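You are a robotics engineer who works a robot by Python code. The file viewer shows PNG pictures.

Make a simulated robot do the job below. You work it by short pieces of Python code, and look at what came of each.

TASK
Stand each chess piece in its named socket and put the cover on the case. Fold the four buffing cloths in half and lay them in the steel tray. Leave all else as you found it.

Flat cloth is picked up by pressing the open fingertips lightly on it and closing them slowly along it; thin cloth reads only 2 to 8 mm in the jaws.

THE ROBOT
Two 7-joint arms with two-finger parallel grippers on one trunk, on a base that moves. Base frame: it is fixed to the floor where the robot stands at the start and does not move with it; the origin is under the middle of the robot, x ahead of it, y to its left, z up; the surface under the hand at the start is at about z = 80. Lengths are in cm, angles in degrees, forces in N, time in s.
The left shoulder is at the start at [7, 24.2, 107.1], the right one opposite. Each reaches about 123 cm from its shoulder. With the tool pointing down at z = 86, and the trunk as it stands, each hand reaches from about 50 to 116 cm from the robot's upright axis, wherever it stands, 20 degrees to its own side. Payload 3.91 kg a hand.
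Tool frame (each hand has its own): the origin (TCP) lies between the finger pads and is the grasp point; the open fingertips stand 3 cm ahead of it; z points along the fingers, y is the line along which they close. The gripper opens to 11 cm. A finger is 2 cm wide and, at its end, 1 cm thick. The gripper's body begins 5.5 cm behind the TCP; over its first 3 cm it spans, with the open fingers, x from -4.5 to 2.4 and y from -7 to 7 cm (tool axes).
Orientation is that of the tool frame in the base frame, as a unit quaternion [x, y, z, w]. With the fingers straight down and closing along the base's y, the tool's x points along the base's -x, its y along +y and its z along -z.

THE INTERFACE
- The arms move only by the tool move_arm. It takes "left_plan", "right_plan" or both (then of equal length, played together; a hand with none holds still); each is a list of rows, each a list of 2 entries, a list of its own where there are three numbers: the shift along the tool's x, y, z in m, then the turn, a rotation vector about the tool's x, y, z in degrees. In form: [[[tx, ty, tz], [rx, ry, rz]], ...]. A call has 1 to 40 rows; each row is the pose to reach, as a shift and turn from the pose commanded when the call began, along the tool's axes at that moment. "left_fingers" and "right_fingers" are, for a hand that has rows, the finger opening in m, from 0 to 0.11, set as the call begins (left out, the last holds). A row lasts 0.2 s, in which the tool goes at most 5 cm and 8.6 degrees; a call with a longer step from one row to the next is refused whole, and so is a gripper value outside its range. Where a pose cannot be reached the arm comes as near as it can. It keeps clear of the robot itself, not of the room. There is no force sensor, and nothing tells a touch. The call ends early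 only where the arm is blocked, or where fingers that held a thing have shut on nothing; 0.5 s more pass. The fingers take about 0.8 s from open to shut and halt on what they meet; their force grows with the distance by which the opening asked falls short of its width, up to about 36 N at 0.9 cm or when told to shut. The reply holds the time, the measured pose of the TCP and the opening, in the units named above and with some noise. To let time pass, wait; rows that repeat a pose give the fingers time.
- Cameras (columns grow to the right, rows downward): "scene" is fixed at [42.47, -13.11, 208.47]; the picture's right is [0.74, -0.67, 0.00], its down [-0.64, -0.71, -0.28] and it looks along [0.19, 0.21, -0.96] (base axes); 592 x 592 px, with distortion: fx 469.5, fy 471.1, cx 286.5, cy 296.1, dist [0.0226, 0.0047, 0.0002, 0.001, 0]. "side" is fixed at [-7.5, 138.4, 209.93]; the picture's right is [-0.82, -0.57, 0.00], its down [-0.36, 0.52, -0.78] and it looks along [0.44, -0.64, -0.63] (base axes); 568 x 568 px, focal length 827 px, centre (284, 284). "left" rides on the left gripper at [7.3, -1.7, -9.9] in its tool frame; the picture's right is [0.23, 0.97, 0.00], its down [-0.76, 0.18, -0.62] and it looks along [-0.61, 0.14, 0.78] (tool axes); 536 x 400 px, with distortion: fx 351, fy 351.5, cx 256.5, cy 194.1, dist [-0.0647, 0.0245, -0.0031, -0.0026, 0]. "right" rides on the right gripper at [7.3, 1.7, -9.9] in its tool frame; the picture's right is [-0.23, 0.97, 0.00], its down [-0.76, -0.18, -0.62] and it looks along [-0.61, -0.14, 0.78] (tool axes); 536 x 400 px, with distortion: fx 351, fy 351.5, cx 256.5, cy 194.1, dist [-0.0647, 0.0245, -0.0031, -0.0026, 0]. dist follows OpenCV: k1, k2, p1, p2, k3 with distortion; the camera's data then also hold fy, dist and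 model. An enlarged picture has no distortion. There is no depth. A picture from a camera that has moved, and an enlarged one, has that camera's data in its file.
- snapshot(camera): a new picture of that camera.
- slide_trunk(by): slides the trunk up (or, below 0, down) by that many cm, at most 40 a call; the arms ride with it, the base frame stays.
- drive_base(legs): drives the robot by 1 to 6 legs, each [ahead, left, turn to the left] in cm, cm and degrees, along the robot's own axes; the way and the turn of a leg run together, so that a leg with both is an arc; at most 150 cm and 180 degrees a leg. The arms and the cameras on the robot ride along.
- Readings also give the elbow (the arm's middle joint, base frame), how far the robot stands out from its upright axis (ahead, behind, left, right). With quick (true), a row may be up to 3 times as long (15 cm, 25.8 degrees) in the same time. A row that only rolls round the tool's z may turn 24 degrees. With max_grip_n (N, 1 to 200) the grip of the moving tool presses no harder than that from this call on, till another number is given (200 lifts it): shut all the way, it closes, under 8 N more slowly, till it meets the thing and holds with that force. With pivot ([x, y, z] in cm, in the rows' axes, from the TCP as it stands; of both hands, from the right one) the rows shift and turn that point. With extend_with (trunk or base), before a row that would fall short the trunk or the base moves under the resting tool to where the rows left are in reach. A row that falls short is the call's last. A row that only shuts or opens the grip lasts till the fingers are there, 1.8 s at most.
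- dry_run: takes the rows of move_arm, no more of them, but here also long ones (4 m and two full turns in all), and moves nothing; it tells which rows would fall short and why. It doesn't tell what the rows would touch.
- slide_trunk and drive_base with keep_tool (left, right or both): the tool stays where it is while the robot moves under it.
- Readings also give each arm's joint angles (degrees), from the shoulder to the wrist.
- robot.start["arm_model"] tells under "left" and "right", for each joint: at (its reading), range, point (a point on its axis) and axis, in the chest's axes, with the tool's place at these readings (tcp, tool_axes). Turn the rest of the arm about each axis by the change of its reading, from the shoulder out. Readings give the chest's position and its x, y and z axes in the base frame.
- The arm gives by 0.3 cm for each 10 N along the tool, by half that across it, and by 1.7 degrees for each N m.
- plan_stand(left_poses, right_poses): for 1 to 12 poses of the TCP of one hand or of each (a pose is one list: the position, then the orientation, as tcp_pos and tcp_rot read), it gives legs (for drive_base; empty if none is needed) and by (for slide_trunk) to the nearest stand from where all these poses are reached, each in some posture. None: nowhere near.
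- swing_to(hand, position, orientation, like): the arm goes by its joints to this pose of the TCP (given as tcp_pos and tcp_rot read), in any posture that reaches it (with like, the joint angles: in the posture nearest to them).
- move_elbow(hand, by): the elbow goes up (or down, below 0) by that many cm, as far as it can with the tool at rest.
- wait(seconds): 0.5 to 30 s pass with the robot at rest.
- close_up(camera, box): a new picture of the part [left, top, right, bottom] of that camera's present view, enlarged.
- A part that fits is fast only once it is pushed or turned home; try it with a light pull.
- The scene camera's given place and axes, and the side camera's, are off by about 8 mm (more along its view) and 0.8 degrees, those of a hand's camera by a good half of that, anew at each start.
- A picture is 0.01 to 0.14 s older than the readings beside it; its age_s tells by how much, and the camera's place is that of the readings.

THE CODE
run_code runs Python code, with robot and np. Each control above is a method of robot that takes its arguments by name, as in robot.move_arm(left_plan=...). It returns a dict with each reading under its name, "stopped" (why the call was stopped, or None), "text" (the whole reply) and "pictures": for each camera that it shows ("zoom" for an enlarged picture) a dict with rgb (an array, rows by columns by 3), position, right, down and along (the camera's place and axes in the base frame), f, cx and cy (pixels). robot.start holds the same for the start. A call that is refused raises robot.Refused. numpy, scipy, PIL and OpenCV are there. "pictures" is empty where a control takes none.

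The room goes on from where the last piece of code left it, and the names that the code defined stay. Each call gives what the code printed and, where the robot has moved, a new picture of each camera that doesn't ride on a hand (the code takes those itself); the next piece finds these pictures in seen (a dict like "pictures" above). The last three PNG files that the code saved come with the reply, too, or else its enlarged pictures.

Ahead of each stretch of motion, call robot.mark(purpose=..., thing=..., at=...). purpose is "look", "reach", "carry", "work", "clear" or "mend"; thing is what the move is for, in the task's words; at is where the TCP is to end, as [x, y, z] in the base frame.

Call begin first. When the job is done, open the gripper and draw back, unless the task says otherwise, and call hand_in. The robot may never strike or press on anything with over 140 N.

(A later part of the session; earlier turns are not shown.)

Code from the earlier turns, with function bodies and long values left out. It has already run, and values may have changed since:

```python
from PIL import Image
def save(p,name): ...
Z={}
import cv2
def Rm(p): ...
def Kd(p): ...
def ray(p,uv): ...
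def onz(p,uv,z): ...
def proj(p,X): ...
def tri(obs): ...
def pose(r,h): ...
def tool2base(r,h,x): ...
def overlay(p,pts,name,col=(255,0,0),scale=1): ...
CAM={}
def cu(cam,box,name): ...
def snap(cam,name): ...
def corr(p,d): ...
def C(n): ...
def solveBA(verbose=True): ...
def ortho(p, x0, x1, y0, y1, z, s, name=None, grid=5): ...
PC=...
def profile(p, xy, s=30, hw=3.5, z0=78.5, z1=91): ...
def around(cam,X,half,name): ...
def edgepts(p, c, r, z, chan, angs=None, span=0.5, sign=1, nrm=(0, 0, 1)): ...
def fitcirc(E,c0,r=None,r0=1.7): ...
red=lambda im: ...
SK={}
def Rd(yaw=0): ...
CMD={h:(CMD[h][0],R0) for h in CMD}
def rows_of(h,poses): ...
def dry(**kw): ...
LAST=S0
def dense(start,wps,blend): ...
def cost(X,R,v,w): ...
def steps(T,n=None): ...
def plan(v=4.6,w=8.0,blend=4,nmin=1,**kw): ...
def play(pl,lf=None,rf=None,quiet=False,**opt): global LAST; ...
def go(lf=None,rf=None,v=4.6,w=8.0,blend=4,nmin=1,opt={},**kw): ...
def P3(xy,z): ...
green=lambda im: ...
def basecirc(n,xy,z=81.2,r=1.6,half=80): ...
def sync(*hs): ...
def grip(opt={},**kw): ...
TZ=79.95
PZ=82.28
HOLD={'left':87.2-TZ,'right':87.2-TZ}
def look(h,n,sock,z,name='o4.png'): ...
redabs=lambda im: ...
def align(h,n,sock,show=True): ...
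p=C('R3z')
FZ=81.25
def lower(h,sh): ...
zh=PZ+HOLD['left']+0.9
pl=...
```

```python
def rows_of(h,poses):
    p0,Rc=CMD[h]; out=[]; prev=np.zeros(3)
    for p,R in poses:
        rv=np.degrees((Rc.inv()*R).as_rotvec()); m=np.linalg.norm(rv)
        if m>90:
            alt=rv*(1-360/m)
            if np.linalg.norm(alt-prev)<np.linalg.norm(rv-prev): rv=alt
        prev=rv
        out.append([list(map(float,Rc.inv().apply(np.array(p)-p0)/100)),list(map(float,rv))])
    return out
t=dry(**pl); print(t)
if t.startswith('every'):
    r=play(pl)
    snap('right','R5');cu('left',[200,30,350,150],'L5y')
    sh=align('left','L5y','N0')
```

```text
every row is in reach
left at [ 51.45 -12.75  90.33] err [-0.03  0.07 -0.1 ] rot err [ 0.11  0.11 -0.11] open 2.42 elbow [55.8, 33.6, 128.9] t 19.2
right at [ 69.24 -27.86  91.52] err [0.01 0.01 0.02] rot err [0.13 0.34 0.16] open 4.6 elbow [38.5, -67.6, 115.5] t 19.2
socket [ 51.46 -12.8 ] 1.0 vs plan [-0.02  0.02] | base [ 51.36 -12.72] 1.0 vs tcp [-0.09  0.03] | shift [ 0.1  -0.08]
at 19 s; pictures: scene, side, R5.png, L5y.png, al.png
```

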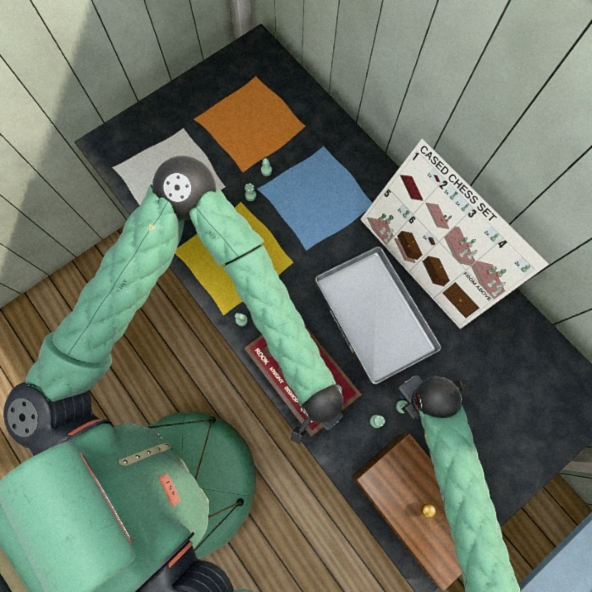

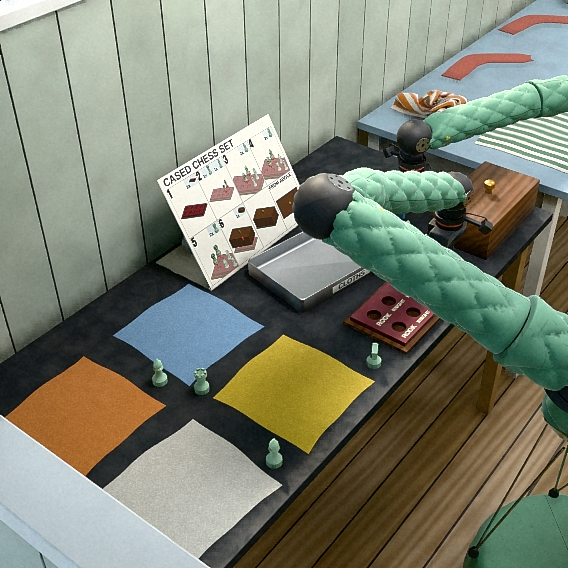

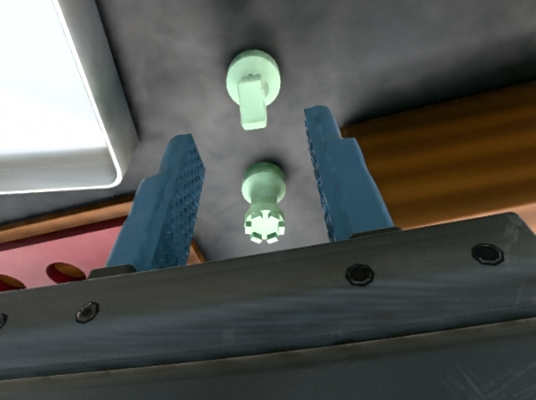

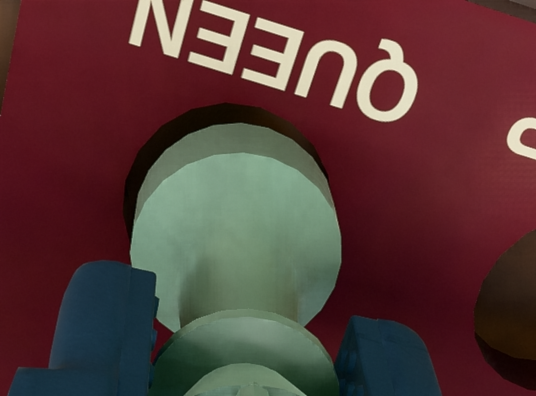

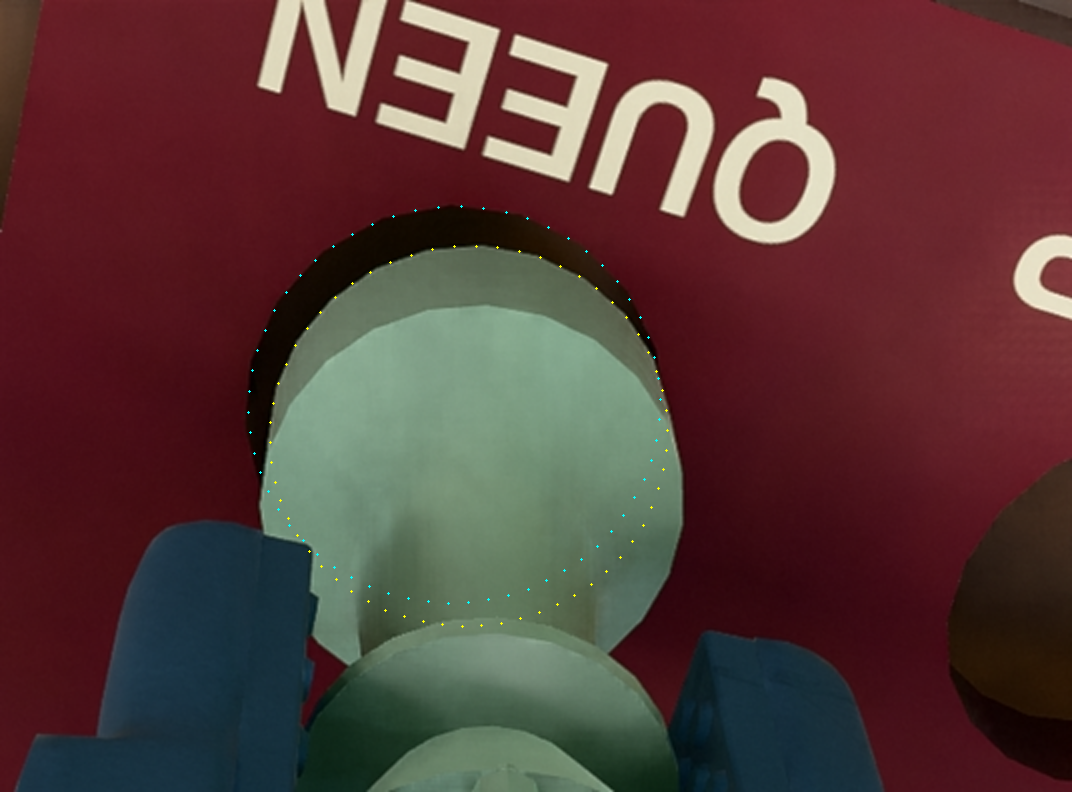

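```python
def cu(cam,box,name,sv=True):
    global LAST
    r=robot.close_up(camera=cam,box=box); p=r['pictures']['zoom']; Z[name]=p; CAM[name]=cam
    if 'left_tcp_pos' in r: LAST=r
    if sv: save(p,name+'.png')
    return p
def snap(cam,name,sv=True):
    global LAST
    r=robot.snapshot(camera=cam); p=r['pictures'][cam]; Z[name]=p; CAM[name]=cam
    if 'left_tcp_pos' in r: LAST=r
    if sv: save(p,name+'.png')
    return p
ABOX={'left':[200,30,350,150],'right':[180,30,330,150]}
def measure(h,sock,n=3):
    S=[]
    for i in range(n):
        cu(h,ABOX[h],'tmp',False); S.append(align(h,'tmp',sock,show=(i==n-1)))
    print(LAST[h+'_tcp_pos'],LAST['clock']); return np.mean(S,0)
sh=measure('left','N0')
if np.abs(sh).max()<0.2:
    lower('left',sh); cu('left',[170,30,370,200],'L6z')
```

```text
socket [ 51.46 -12.8 ] 1.0 vs plan [-0.02  0.02] | base [ 51.36 -12.72] 1.0 vs tcp [-0.09  0.03] | shift [ 0.1  -0.08]
socket [ 51.46 -12.8 ] 1.0 vs plan [-0.02  0.02] | base [ 51.36 -12.72] 1.0 vs tcp [-0.09  0.03] | shift [ 0.1  -0.08]
socket [ 51.46 -12.8 ] 1.0 vs plan [-0.02  0.02] | base [ 51.36 -12.72] 1.0 vs tcp [-0.09  0.03] | shift [ 0.1  -0.08]
[51.45, -12.75, 90.33] 19.2
left at [ 51.55 -12.8   88.52] err [-0.03  0.1  -0.08] rot err [ 0.11  0.11 -0.11] open 2.42 elbow [56.3, 33.1, 127.9] t 20.3
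at 20 s; pictures: scene, side, al.png, L6z.png
```

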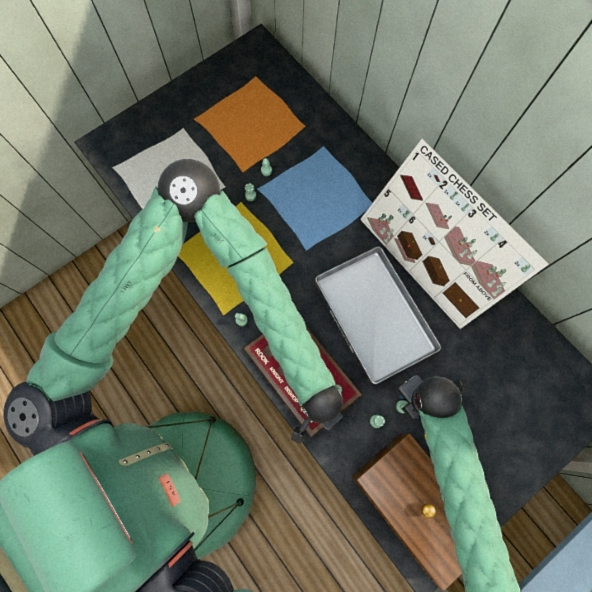

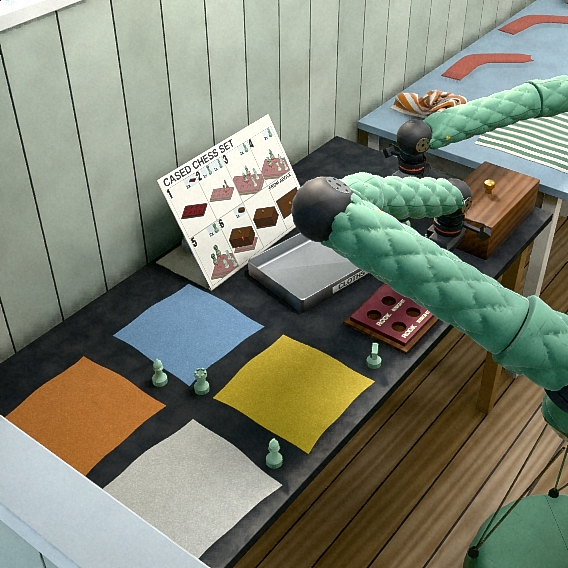

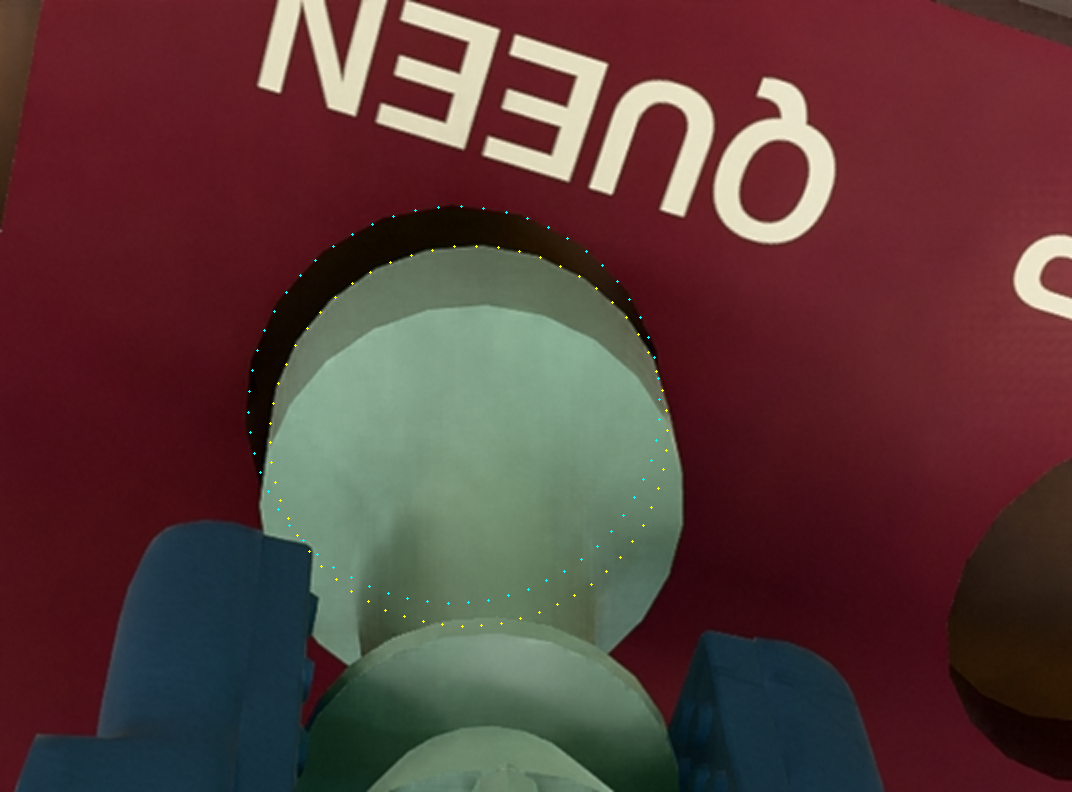

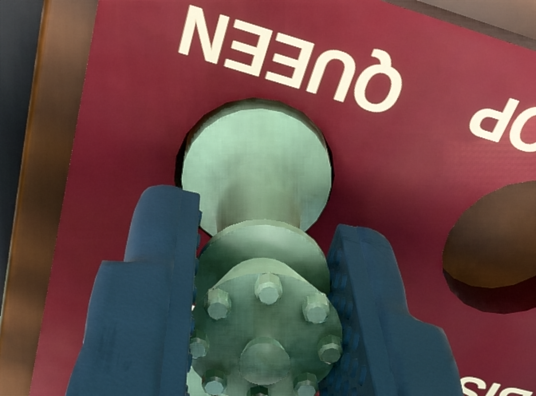

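```python
def release(h,thing,w=4.6):
    robot.mark(purpose="clear",thing=thing,at=list(map(float,CMD[h][0]+[0,0,8])))
    grip(**{h:w})
def fetch(h,name,thing,zg,yaw=0,zt=96.5,via=[]):
    robot.mark(purpose="reach",thing=thing,at=[*map(float,PC[name]),zg])
    sync(h); p,R=CMD[h]
    go(**{h:[(P3(p,zt),R)]+via+[(P3(PC[name],zt-0.5),Rd(yaw)),(P3(PC[name],zg),Rd(yaw))]},blend=3.5)
    grip(**{h:0},opt=dict(max_grip_n=15))
    HOLD[h]=pose(LAST,h)[0][2]-TZ
def bring(h,sock,thing,yaw=0,clear=89.0,via=[]):
    robot.mark(purpose="carry",thing=thing,at=[*map(float,SK[sock]),FZ+HOLD[h]])
    sync(h); p,R=CMD[h]; zt=clear+HOLD[h]
    go(**{h:[(P3(p,zt),R)]+via+[(P3(SK[sock],zt),Rd(yaw)),(P3(SK[sock],PZ+HOLD[h]+0.9),Rd(yaw))]},blend=3.5)
    return measure(h,sock,1)
release('left','queen')
fetch('left','bishA','bishop',86.2)
cu('left',[160,40,360,220],'L7z')
if 1.6<LAST['left_opening']<2.6:
    sh=bring('left','F1','bishop',clear=89)
```

```text
left at [ 51.57 -12.82  88.49] err [-0.01  0.08 -0.11] rot err [ 0.23  0.11 -0.11] open 4.6 elbow [56.3, 33.1, 127.8] t 21.1
left at [88.34 49.1  86.2 ] err [0.   0.03 0.  ] rot err [ 0.11  0.11 -0.11] open 4.6 elbow [41.1, 65.5, 116.0] t 26.3
left at [88.29 49.11 86.23] err [-0.05  0.04  0.03] rot err [ 0.11  0.23 -0.11] open 2.03 elbow [41.1, 65.5, 116.0] t 28.2
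left at [58.73 -6.87 89.43] err [ 0.11 -0.02 -0.03] rot err [ 0.23  0.23 -0.11] open 2.03 elbow [55.1, 40.2, 126.4] t 32.9
socket [58.61 -6.8 ] 1.0 vs plan [-0.    0.05] | base [58.65 -6.89] 0.91 vs tcp [-0.08 -0.02] | shift [-0.03  0.09]
[58.73, -6.87, 89.43] 32.9
at 33 s; pictures: scene, side, L7z.png, al.png
```

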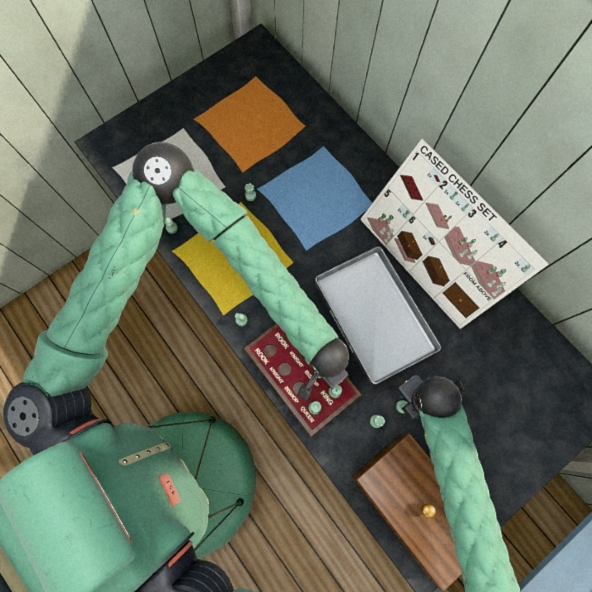

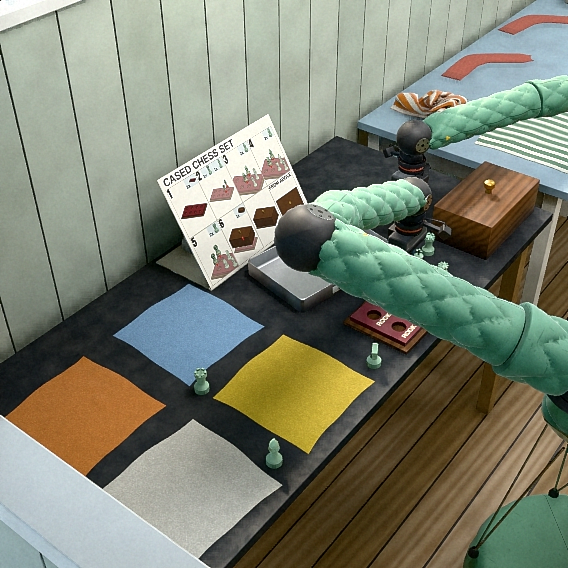

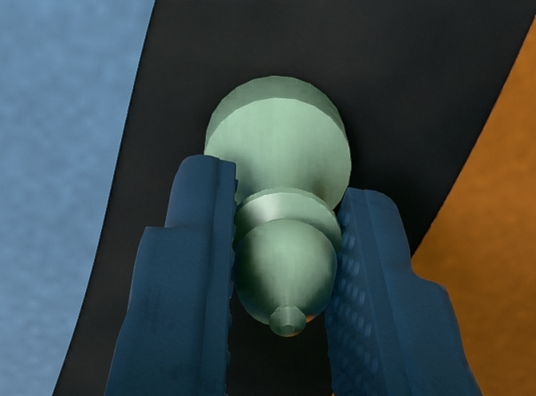

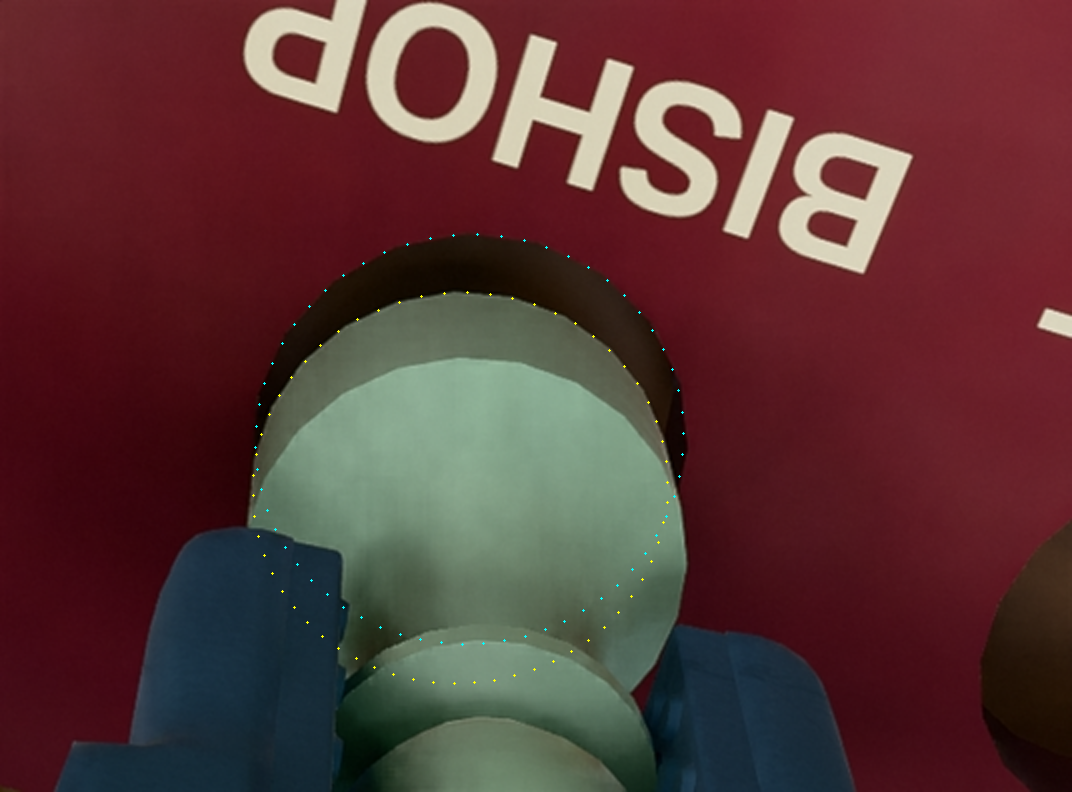

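```python
def seated(h,sock,name):
    cu(h,[170,30,370,200] if h=='left' else [160,30,360,200],name)
    x,q=basecirc(name,SK[sock],z=FZ+1.2,r=1.585)
    print('base top rim centre - socket',x[:2]-SK[sock],q,'tcp z over floor',pose(LAST,h)[0][2]-FZ-HOLD[h]); 
    return np.abs(x[:2]-SK[sock]).max()<0.17 and abs(pose(LAST,h)[0][2]-FZ-HOLD[h])<0.15
lower('left',sh); ok=seated('left','F1','L8z'); print(ok)
```

```text
left at [58.66 -6.75 87.57] err [0.07 0.01 0.01] rot err [ 0.23  0.23 -0.11] open 2.03 elbow [55.6, 40.1, 125.3] t 34.6
base top rim centre - socket [-0.01  0.1 ] 1.0 tcp z over floor 0.03999999999999204
True
at 35 s; pictures: scene, side, L8z.png
```

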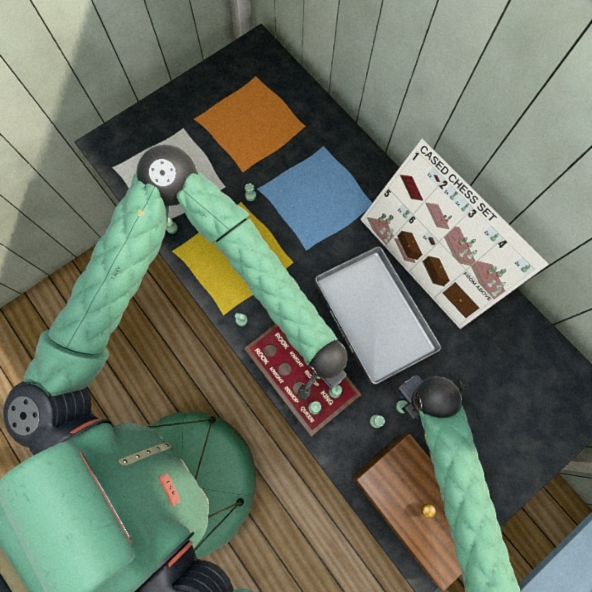

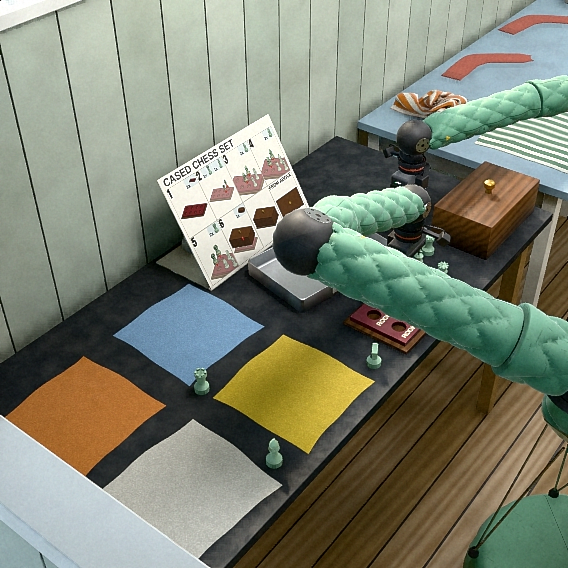

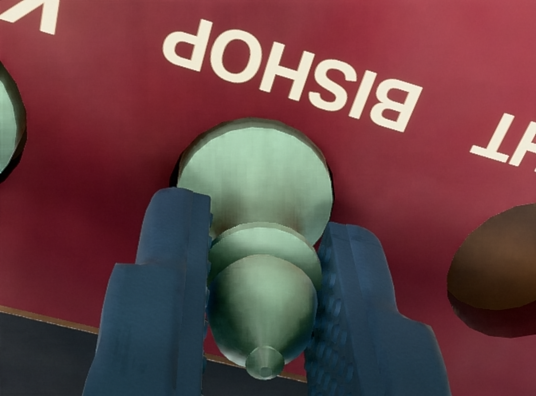

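```python
release('left','bishop')
fetch('left','bishB','bishop',86.2,zt=95.5)
if 1.6<LAST['left_opening']<2.6:
    sh=bring('left','N1','bishop',clear=88.5)
    if np.abs(sh).max()<0.25:
        lower('left',sh); ok=seated('left','N1','L9z'); print(ok)
cu('right',[190,30,320,150],'R9z',False)
a=ortho(C('R9z'),65,73,-32,-24,85.0,60,None,0)
b=ortho(C('pt_knB'),65,73,-32,-24,85.5,60,None,0)
c=ortho(C('pt_knA'),48.35,56.35,14.2,22.2,85.5,60,None,0)
Image.fromarray(np.hstack([a,b,c])).save('o5.png')
print(basecirc('R9z',PC['knB']))
```

```text
left at [58.6  -6.75 87.51] err [ 0.01  0.01 -0.05] rot err [0.11 0.11 0.  ] open 4.63 elbow [55.6, 40.1, 125.3] t 35.4
left at [55.05 53.17 86.34] err [ 0.08 -0.05  0.14] rot err [0.   0.11 0.  ] open 4.63 elbow [11.1, 78.3, 107.3] t 40.2
left at [55.08 53.15 86.31] err [ 0.11 -0.07  0.11] rot err [-0.11  0.23  0.  ] open 2.03 elbow [11.2, 78.3, 107.3] t 42.2
left at [51.82 -6.34 89.49] err [-0.03  0.12 -0.05] rot err [0.   0.23 0.  ] open 2.03 elbow [55.1, 41.0, 125.6] t 46.7
socket [51.83 -6.41] 1.0 vs plan [-0.02  0.06] | base [51.71 -6.26] 1.0 vs tcp [-0.11  0.08] | shift [ 0.12 -0.14]
[51.82, -6.34, 89.49] 46.7
left at [51.88 -6.55 87.61] err [-0.09  0.06 -0.05] rot err [0.11 0.23 0.  ] open 2.03 elbow [55.7, 40.3, 124.9] t 48.2
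base top rim centre - socket [-0.05 -0.02] 0.8863636363636364 tcp z over floor 0.0
True
(array([ 69.17, -27.86,   1.6 ]), np.float64(0.6862745098039216))
at 48 s; pictures: scene, side, al.png, L9z.png, o5.png
```

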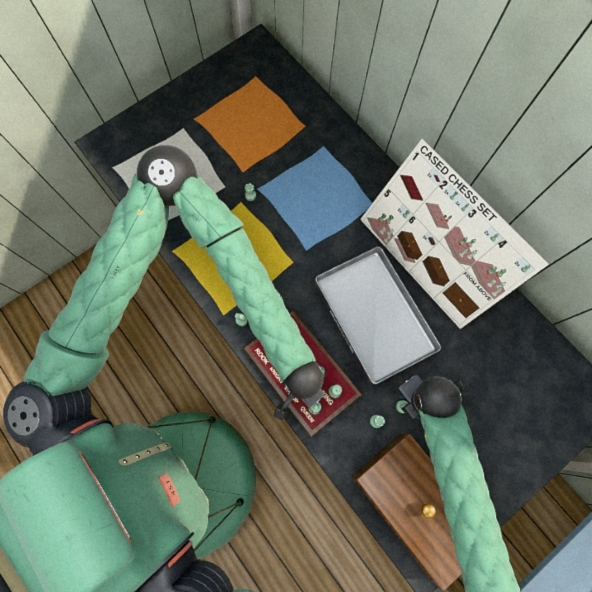

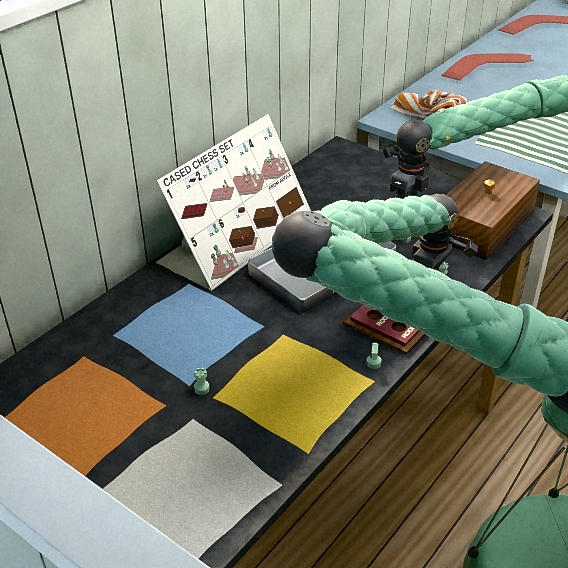

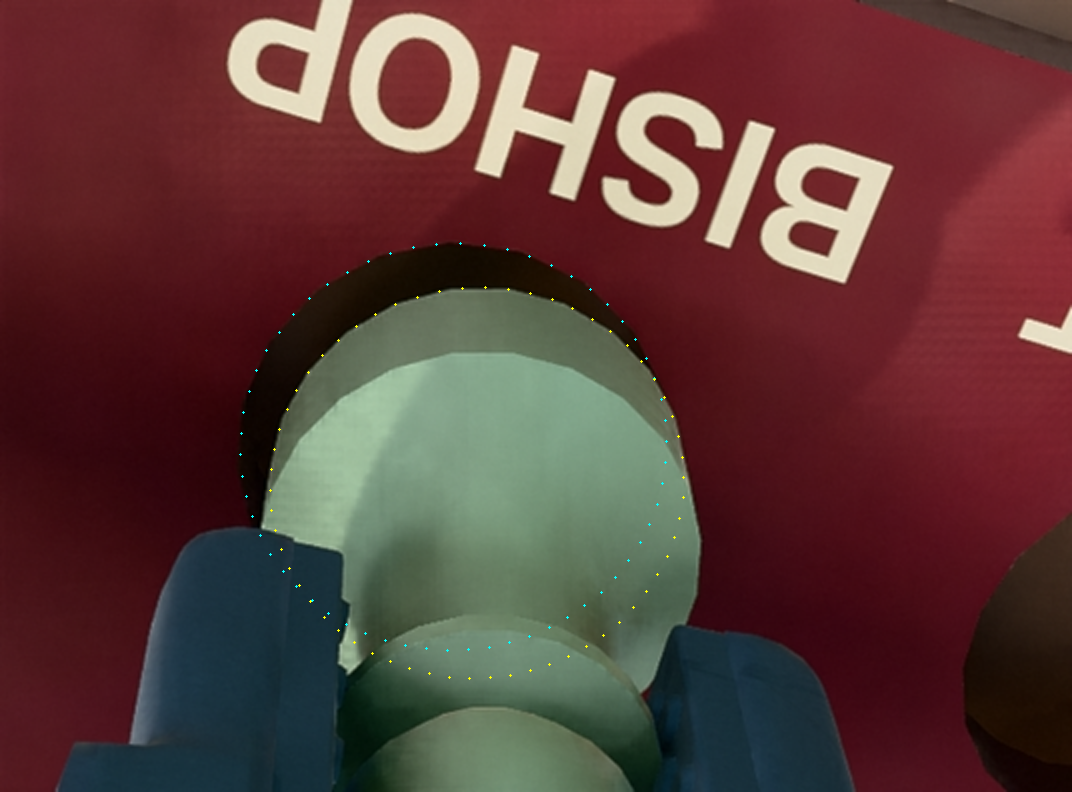

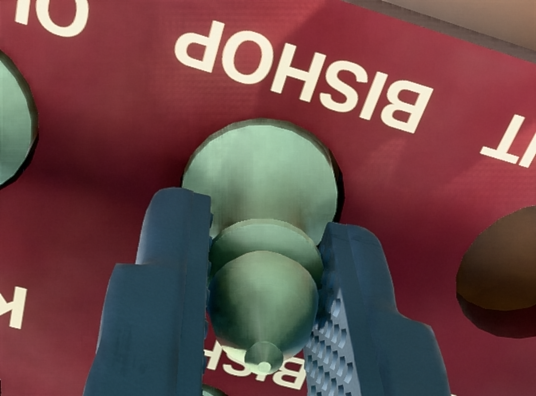

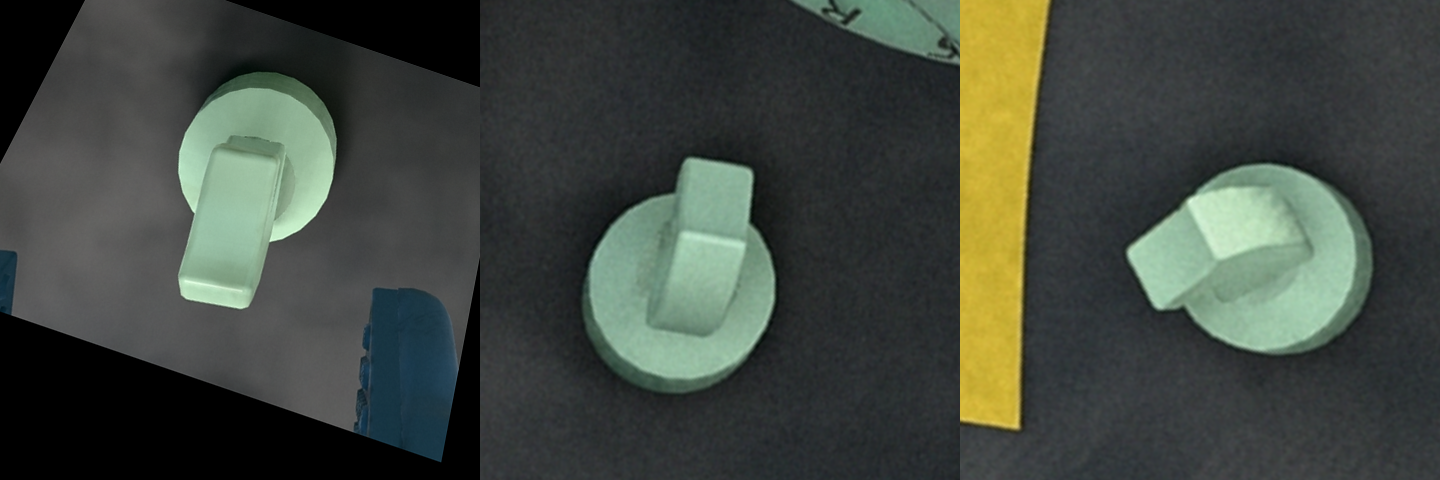

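```python
release('left','bishop')
PC['knB']=(69.19,-27.86)
robot.mark(purpose="reach",thing="both knights",at=[*PC['knA'],86.1])
sync('left','right'); p,R=CMD['left']
go(left=[(P3(p,94.5),R),(P3(PC['knA'],94.5),Rd(-54)),(P3(PC['knA'],86.1),Rd(-59.5))],right=[(P3(PC['knB'],86.1),Rd(-188.6))],blend=3.5,lf=4.0,rf=4.0)
grip(left=0,right=0,opt=dict(max_grip_n=15))
for h in('left','right'): HOLD[h]=pose(LAST,h)[0][2]-TZ
cu('left',[160,40,360,220],'L10z');cu('right',[160,40,360,220],'R10z')
if 0.8<LAST['left_opening']<1.6:
    sh=bring('left','N2','knight',yaw=-3.35,clear=85.5)
```

```text
left at [51.92 -6.57 87.58] err [-0.05  0.04 -0.08] rot err [0.11 0.34 0.  ] open 4.63 elbow [55.7, 40.3, 124.9] t 48.8
left at [52.32 18.14 86.13] err [-0.03 -0.06  0.03] rot err [0.31 0.09 0.17] open 3.93 elbow [40.6, 65.6, 117.0] t 52.3
right at [ 69.16 -27.89  86.08] err [-0.03 -0.03 -0.02] rot err [ 0.13  0.22 -0.12] open 3.9 elbow [38.9, -67.6, 113.6] t 52.3
left at [52.33 18.17 86.14] err [-0.02 -0.03  0.04] rot err [ 0.1  -0.06  0.17] open 2.42 elbow [40.5, 65.7, 116.9] t 53.8
right at [ 69.16 -27.84  86.12] err [-0.03  0.02  0.02] rot err [-0.23  0.02 -0.12] open 2.42 elbow [39.0, -67.5, 113.6] t 53.8
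at 54 s; pictures: scene, side, L10z.png, R10z.png
```

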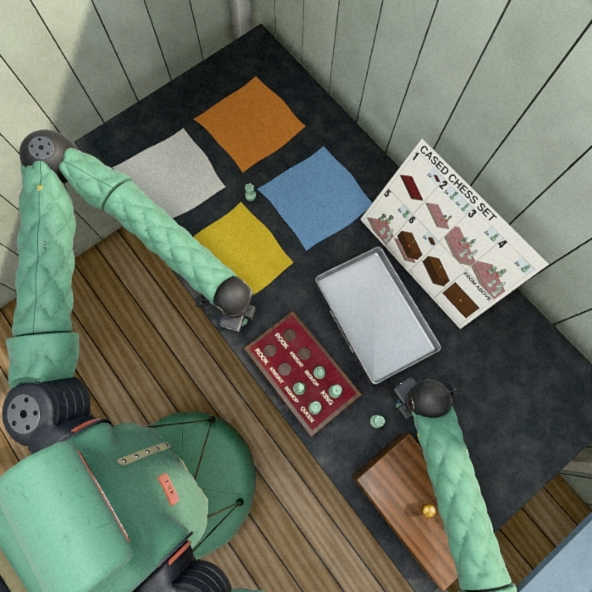

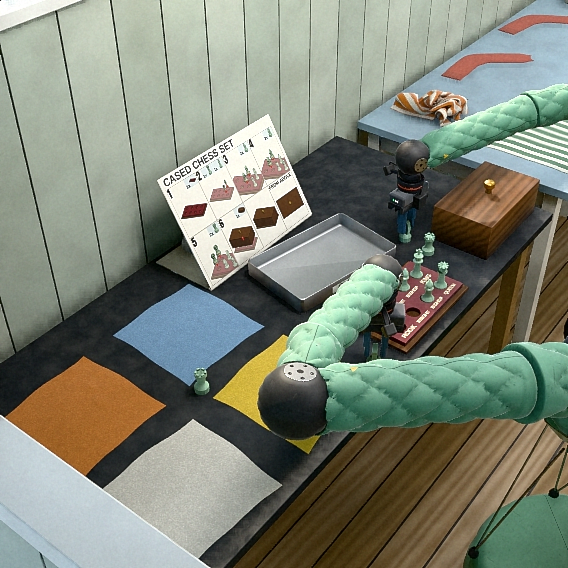

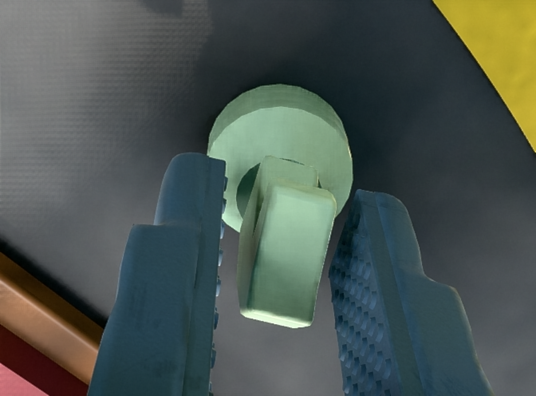

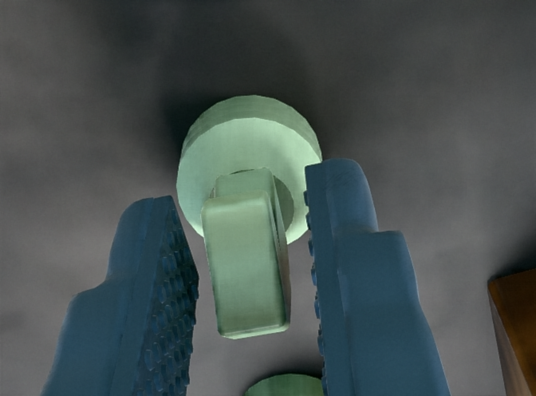

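```python
import time; time.sleep(1.0)
r=robot.snapshot(camera='left'); print(r['text']); print(r.keys())
print(LAST['text'])
cu('left',[160,40,360,220],'L10z');cu('right',[160,40,360,220],'R10z')
```

```text
taken
dict_keys(['stopped', 'text', 'taken', 'pictures'])
clock: 53.8
left_tcp_pos: [52.33, 18.17, 86.14]
left_tcp_rot: [0.495, 0.869, 0.001, 0.0]
left_opening: 2.42
left_joint angles: [108.7, 53.5, -112.9, 137.4, 91.3, -76.8, 22.2]
left_elbow: [40.5, 65.7, 116.9]
right_tcp_pos: [69.16, -27.84, 86.12]
right_tcp_rot: [0.997, -0.076, 0.0, 0.002]
right_opening: 2.42
right_joint angles: [103.5, 56.7, -108.1, 116.1, -86.8, 80.6, 66.7]
right_elbow: [39.0, -67.5, 113.6]
left joints allow a turn about the tool's z of: [190.0, -150.0]
right joints allow a turn about the tool's z of: [100.0, -230.0]
trunk travel left (down, up): [-51.6, 42.4]
robot x, y, heading: [0.25, -0.32, -0.1]
stands out: [79.0, 27.0, 75.0, 77.0]
chest position: [0.89, -0.04, 107.08]
chest axes: [[1.0, -0.0002, -0.0083], [0.0002, 1.0, 0.0004], [0.0083, -0.0004, 1.0]]
at 54 s; pictures: L10z.png, R10z.png
```

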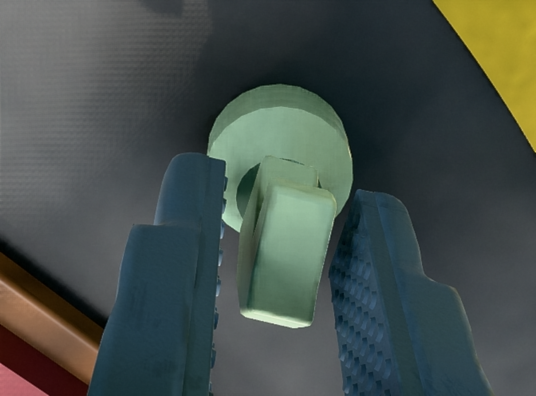

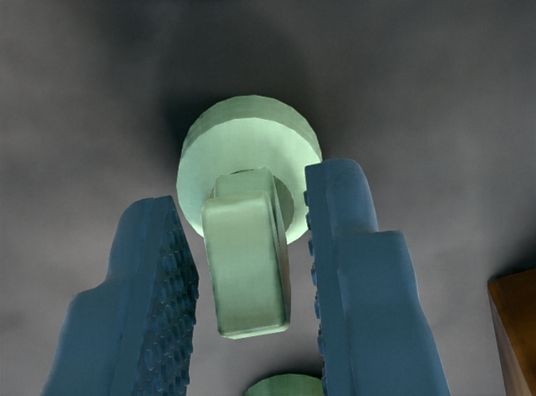

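```python
def cu(cam,box,name,sv=True):
    r=robot.close_up(camera=cam,box=box); p=r['pictures']['zoom']; Z[name]=p; CAM[name]=cam
    if sv: save(p,name+'.png')
    return p
robot.mark(purpose="carry",thing="knight",at=[*map(float,SK['N2']),FZ+HOLD['left']])
sync('left'); p,R=CMD['left']
go(left=[(p+[0,0,3],R)])
cu('left',[160,40,360,220],'L11z')
T=pose(LAST,'left')[0]; x,q=basecirc('L11z',T[:2],z=T[2]-HOLD['left']+1.2,r=1.585); print(x,q,T)
if q>0.5 and np.abs(x[:2]-T[:2]).max()<0.25:
    sh=bring('left','N2','knight',yaw=-3.35,clear=85.8)
```

```text
left at [52.34 18.24 89.12] err [ 0.01  0.07 -0.02] rot err [ 0.1  -0.06  0.17] open 2.42 elbow [39.8, 66.0, 118.1] t 54.6
[52.26 18.23  1.58] 0.6666666666666666 [52.34 18.24 89.12]
left at [52.24 -0.12 89.31] err [ 0.02 -0.04 -0.06] rot err [-0.34  0.12 -0.09] open 2.42 elbow [52.9, 47.99, 123.4] t 57.0
socket [52.2  -0.03] 1.0 vs plan [-0.02  0.05] | base [52.3  -0.13] 1.0 vs tcp [ 0.06 -0.01] | shift [-0.1  0.1]
[52.24, -0.12, 89.31] 57.0
at 57 s; pictures: scene, side, L11z.png, al.png
```

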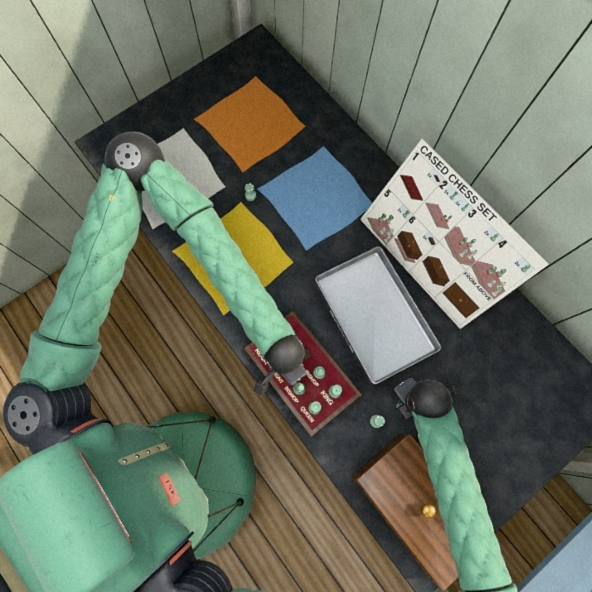

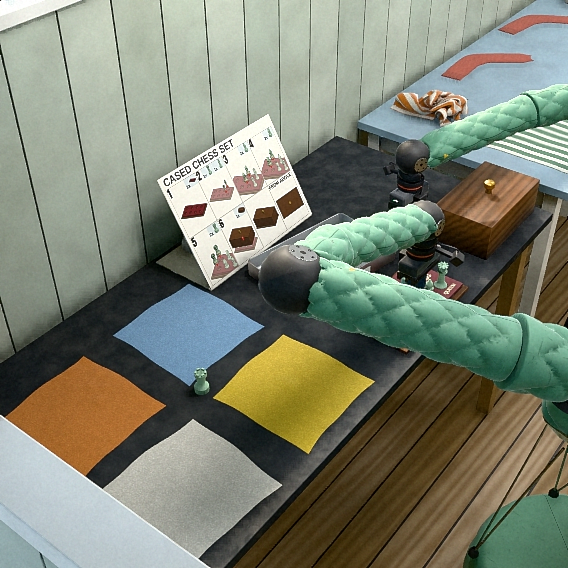

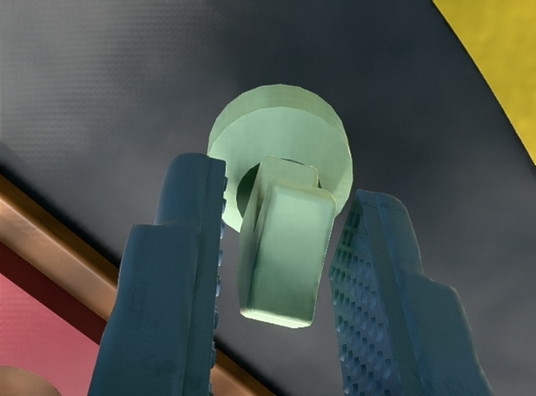

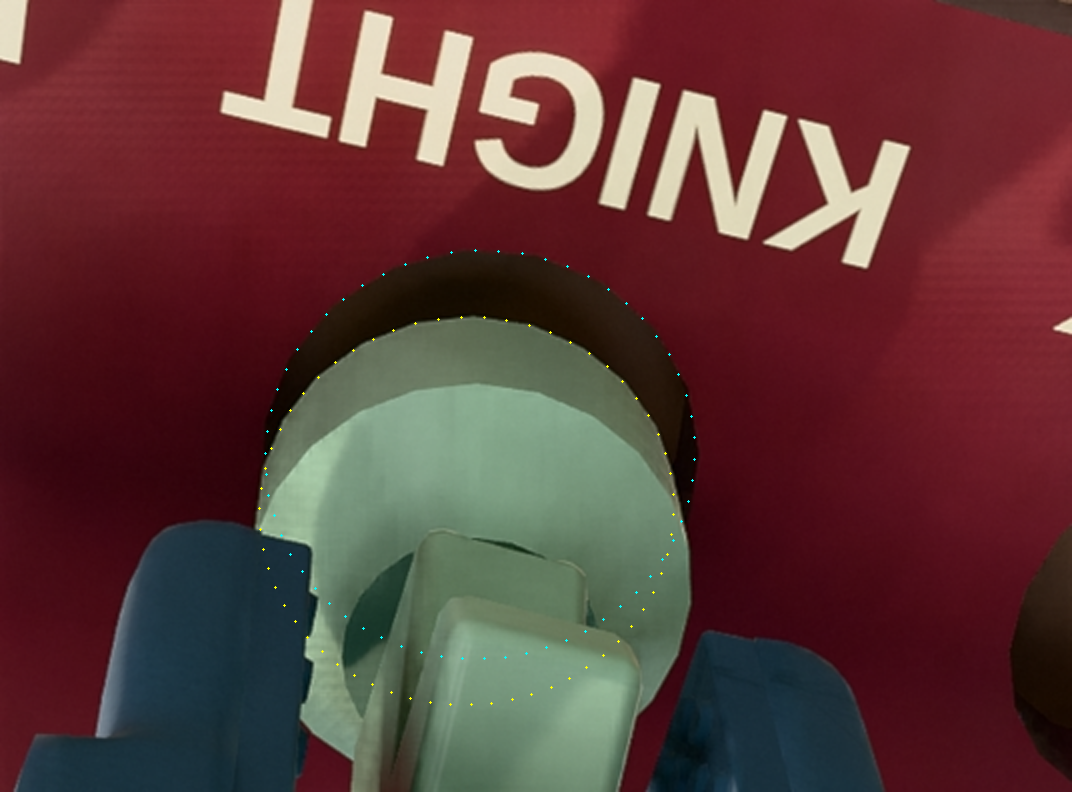

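```python
lower('left',sh*0.9); ok=seated('left','N2','L12z'); print(ok)
if ok:
    release('left','knight')
    robot.mark(purpose="carry",thing="knight (the left hand goes on to a rook)",at=[*map(float,SK['F2']),FZ+HOLD['right']])
    sync('left','right'); p,R=CMD['left']; q,Q=CMD['right']; H=HOLD['right']
    pl=plan(left=[(P3(p,94.5),R),(P3(PC['rookA'],94),Rd(0)),(P3(PC['rookA'],86.2),Rd(0))],
            right=[(P3(q,90+H),Rd(-175)),(P3((65,-14),90.5+H),Rd(-95)),(P3(SK['F2'],89.5+H),Rd(-12)),(P3(SK['F2'],PZ+H+0.9),Rd(-3.35))],blend=3.5)
    t=dry(**pl); print(t,len(pl['left']))
    if t.startswith('every'):
        play(pl); sh=measure('right','F2',1)
```

```text
left at [52.16 -0.09 87.48] err [ 0.03 -0.1  -0.02] rot err [-0.23  0.12 -0.2 ] open 2.42 elbow [53.3, 47.6, 122.8] t 58.3
base top rim centre - socket [ 0.04 -0.  ] 0.9534883720930233 tcp z over floor 0.04000000000000625
True
left at [52.16 -0.07 87.48] err [ 0.03 -0.08 -0.02] rot err [ 0.   0.  -0.2] open 4.63 elbow [53.4, 47.5, 122.9] t 58.9
every row is in reach 26
left at [79.1  45.93 86.27] err [-0.04  0.08  0.07] rot err [-0.11  0.    0.23] open 4.63 elbow [35.2, 69.9, 114.9] t 65.2
right at [59.01 -0.44 89.32] err [ 0.01  0.03 -0.03] rot err [-0.11  0.12  0.03] open 2.42 elbow [54.1, -50.4, 113.2] t 65.2
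socket [58.99 -0.36] 1.0 vs plan [-0.    0.11] | base [59.22 -0.46] 1.0 vs tcp [ 0.21 -0.02] | shift [-0.22  0.09]
[59.01, -0.44, 89.32] 65.2
at 65 s; pictures: scene, side, L12z.png, al.png
```

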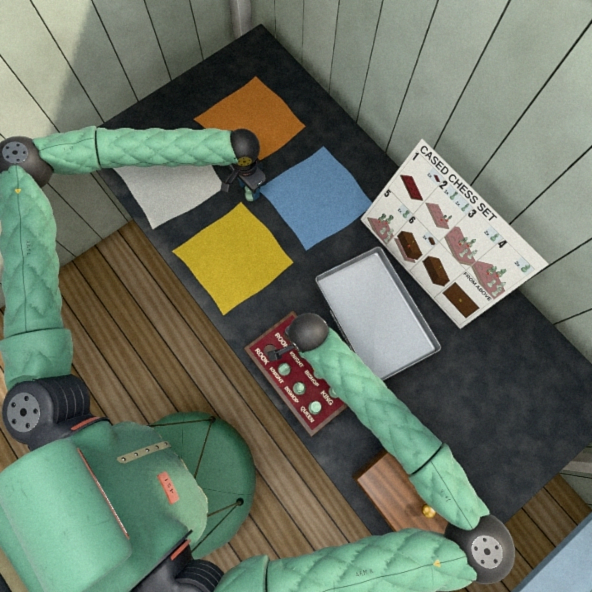

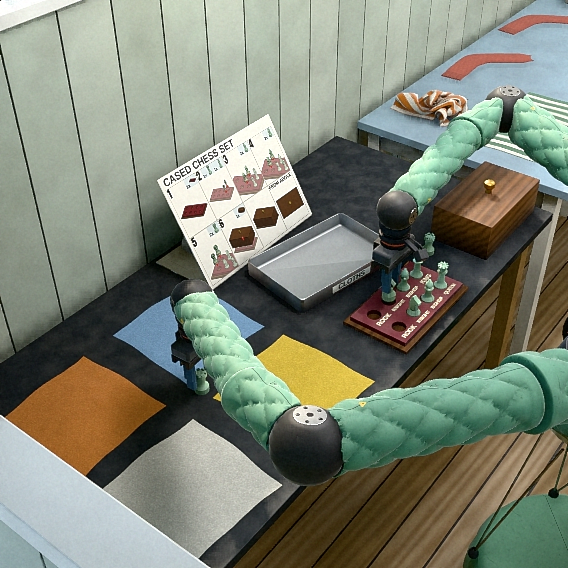

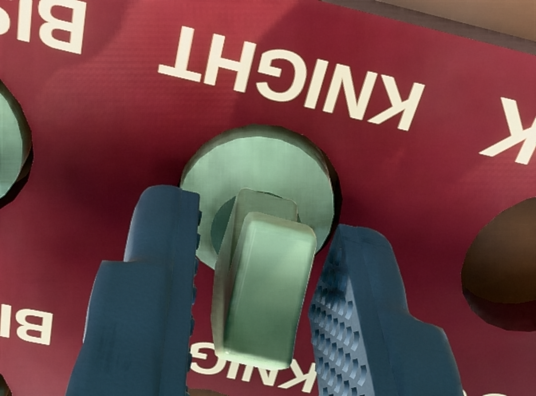

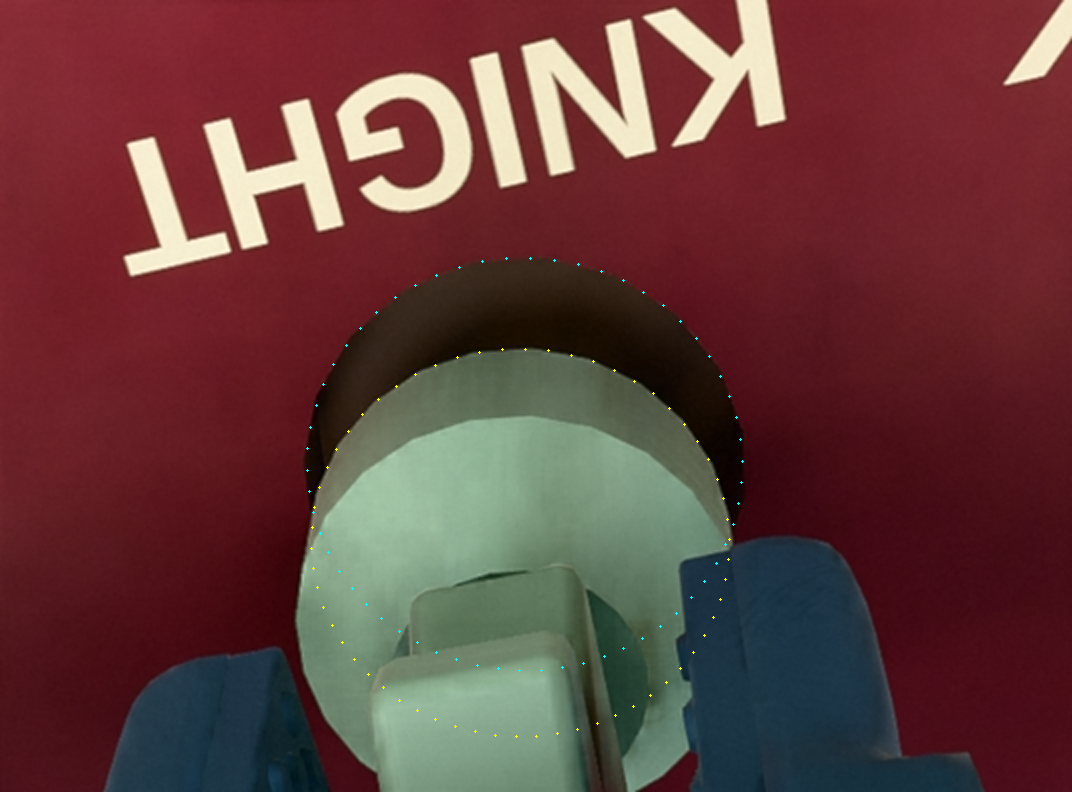

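```python
lower('right',sh); ok=seated('right','F2','R13z'); print(ok)
if ok:
    robot.mark(purpose="reach",thing="rook (the right hand lets go of the knight)",at=[*PC['rookA'],86.2])
    grip(left=0,right=4.6,opt=dict(max_grip_n=15)); HOLD['left']=pose(LAST,'left')[0][2]-TZ
    robot.mark(purpose="carry",thing="rook (the right hand goes on to the other rook)",at=[*map(float,SK['N3']),FZ+HOLD['left']])
    sync('left','right'); p,R=CMD['left']; q,Q=CMD['right']; H=HOLD['left']
    pl=plan(left=[(P3(p,86.5+H),R),(P3(SK['N3'],86.5+H),Rd(0)),(P3(SK['N3'],PZ+H+0.9),Rd(0))],
            right=[(P3(q,96),Q),(P3(PC['rookB'],96),Rd(0)),(P3(PC['rookB'],86.3),Rd(0))],blend=3)
    t=dry(**pl); print(t,len(pl['left']))
    if t.startswith('every') and 2<LAST['left_opening']<2.8:
        play(pl); sh=measure('left','N3',1); snap('right','R14')
```

```text
right at [58.85 -0.33 87.47] err [0.08 0.05 0.02] rot err [-0.11  0.12  0.03] open 2.42 elbow [54.3, -50.2, 112.1] t 66.3
base top rim centre - socket [0.09 0.09] 0.82 tcp z over floor 0.04999999999999716
True
left at [79.09 45.9  86.26] err [-0.05  0.05  0.06] rot err [-0.11  0.11  0.23] open 2.47 elbow [35.2, 69.9, 114.8] t 68.2
right at [58.81 -0.39 87.44] err [ 0.04 -0.01 -0.01] rot err [-0.22  0.24  0.03] open 4.63 elbow [54.3, -50.3, 112.1] t 68.2
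every row is in reach 14
left at [52.66  6.35 89.45] err [ 0.05  0.05 -0.04] rot err [-0.11  0.11  0.23] open 2.47 elbow [49.2, 54.6, 122.6] t 72.3
right at [ 61.4  -25.84  86.33] err [0.   0.11 0.03] rot err [0.34 0.   0.23] open 4.63 elbow [36.6, -69.6, 109.3] t 72.3
socket [52.57  6.34] 1.0 vs plan [-0.03  0.04] | base [52.69  6.35] 1.0 vs tcp [0.03 0.  ] | shift [-0.11 -0.01]
[52.66, 6.35, 89.45] 72.3
at 72 s; pictures: scene, side, R13z.png, al.png, R14.png
```

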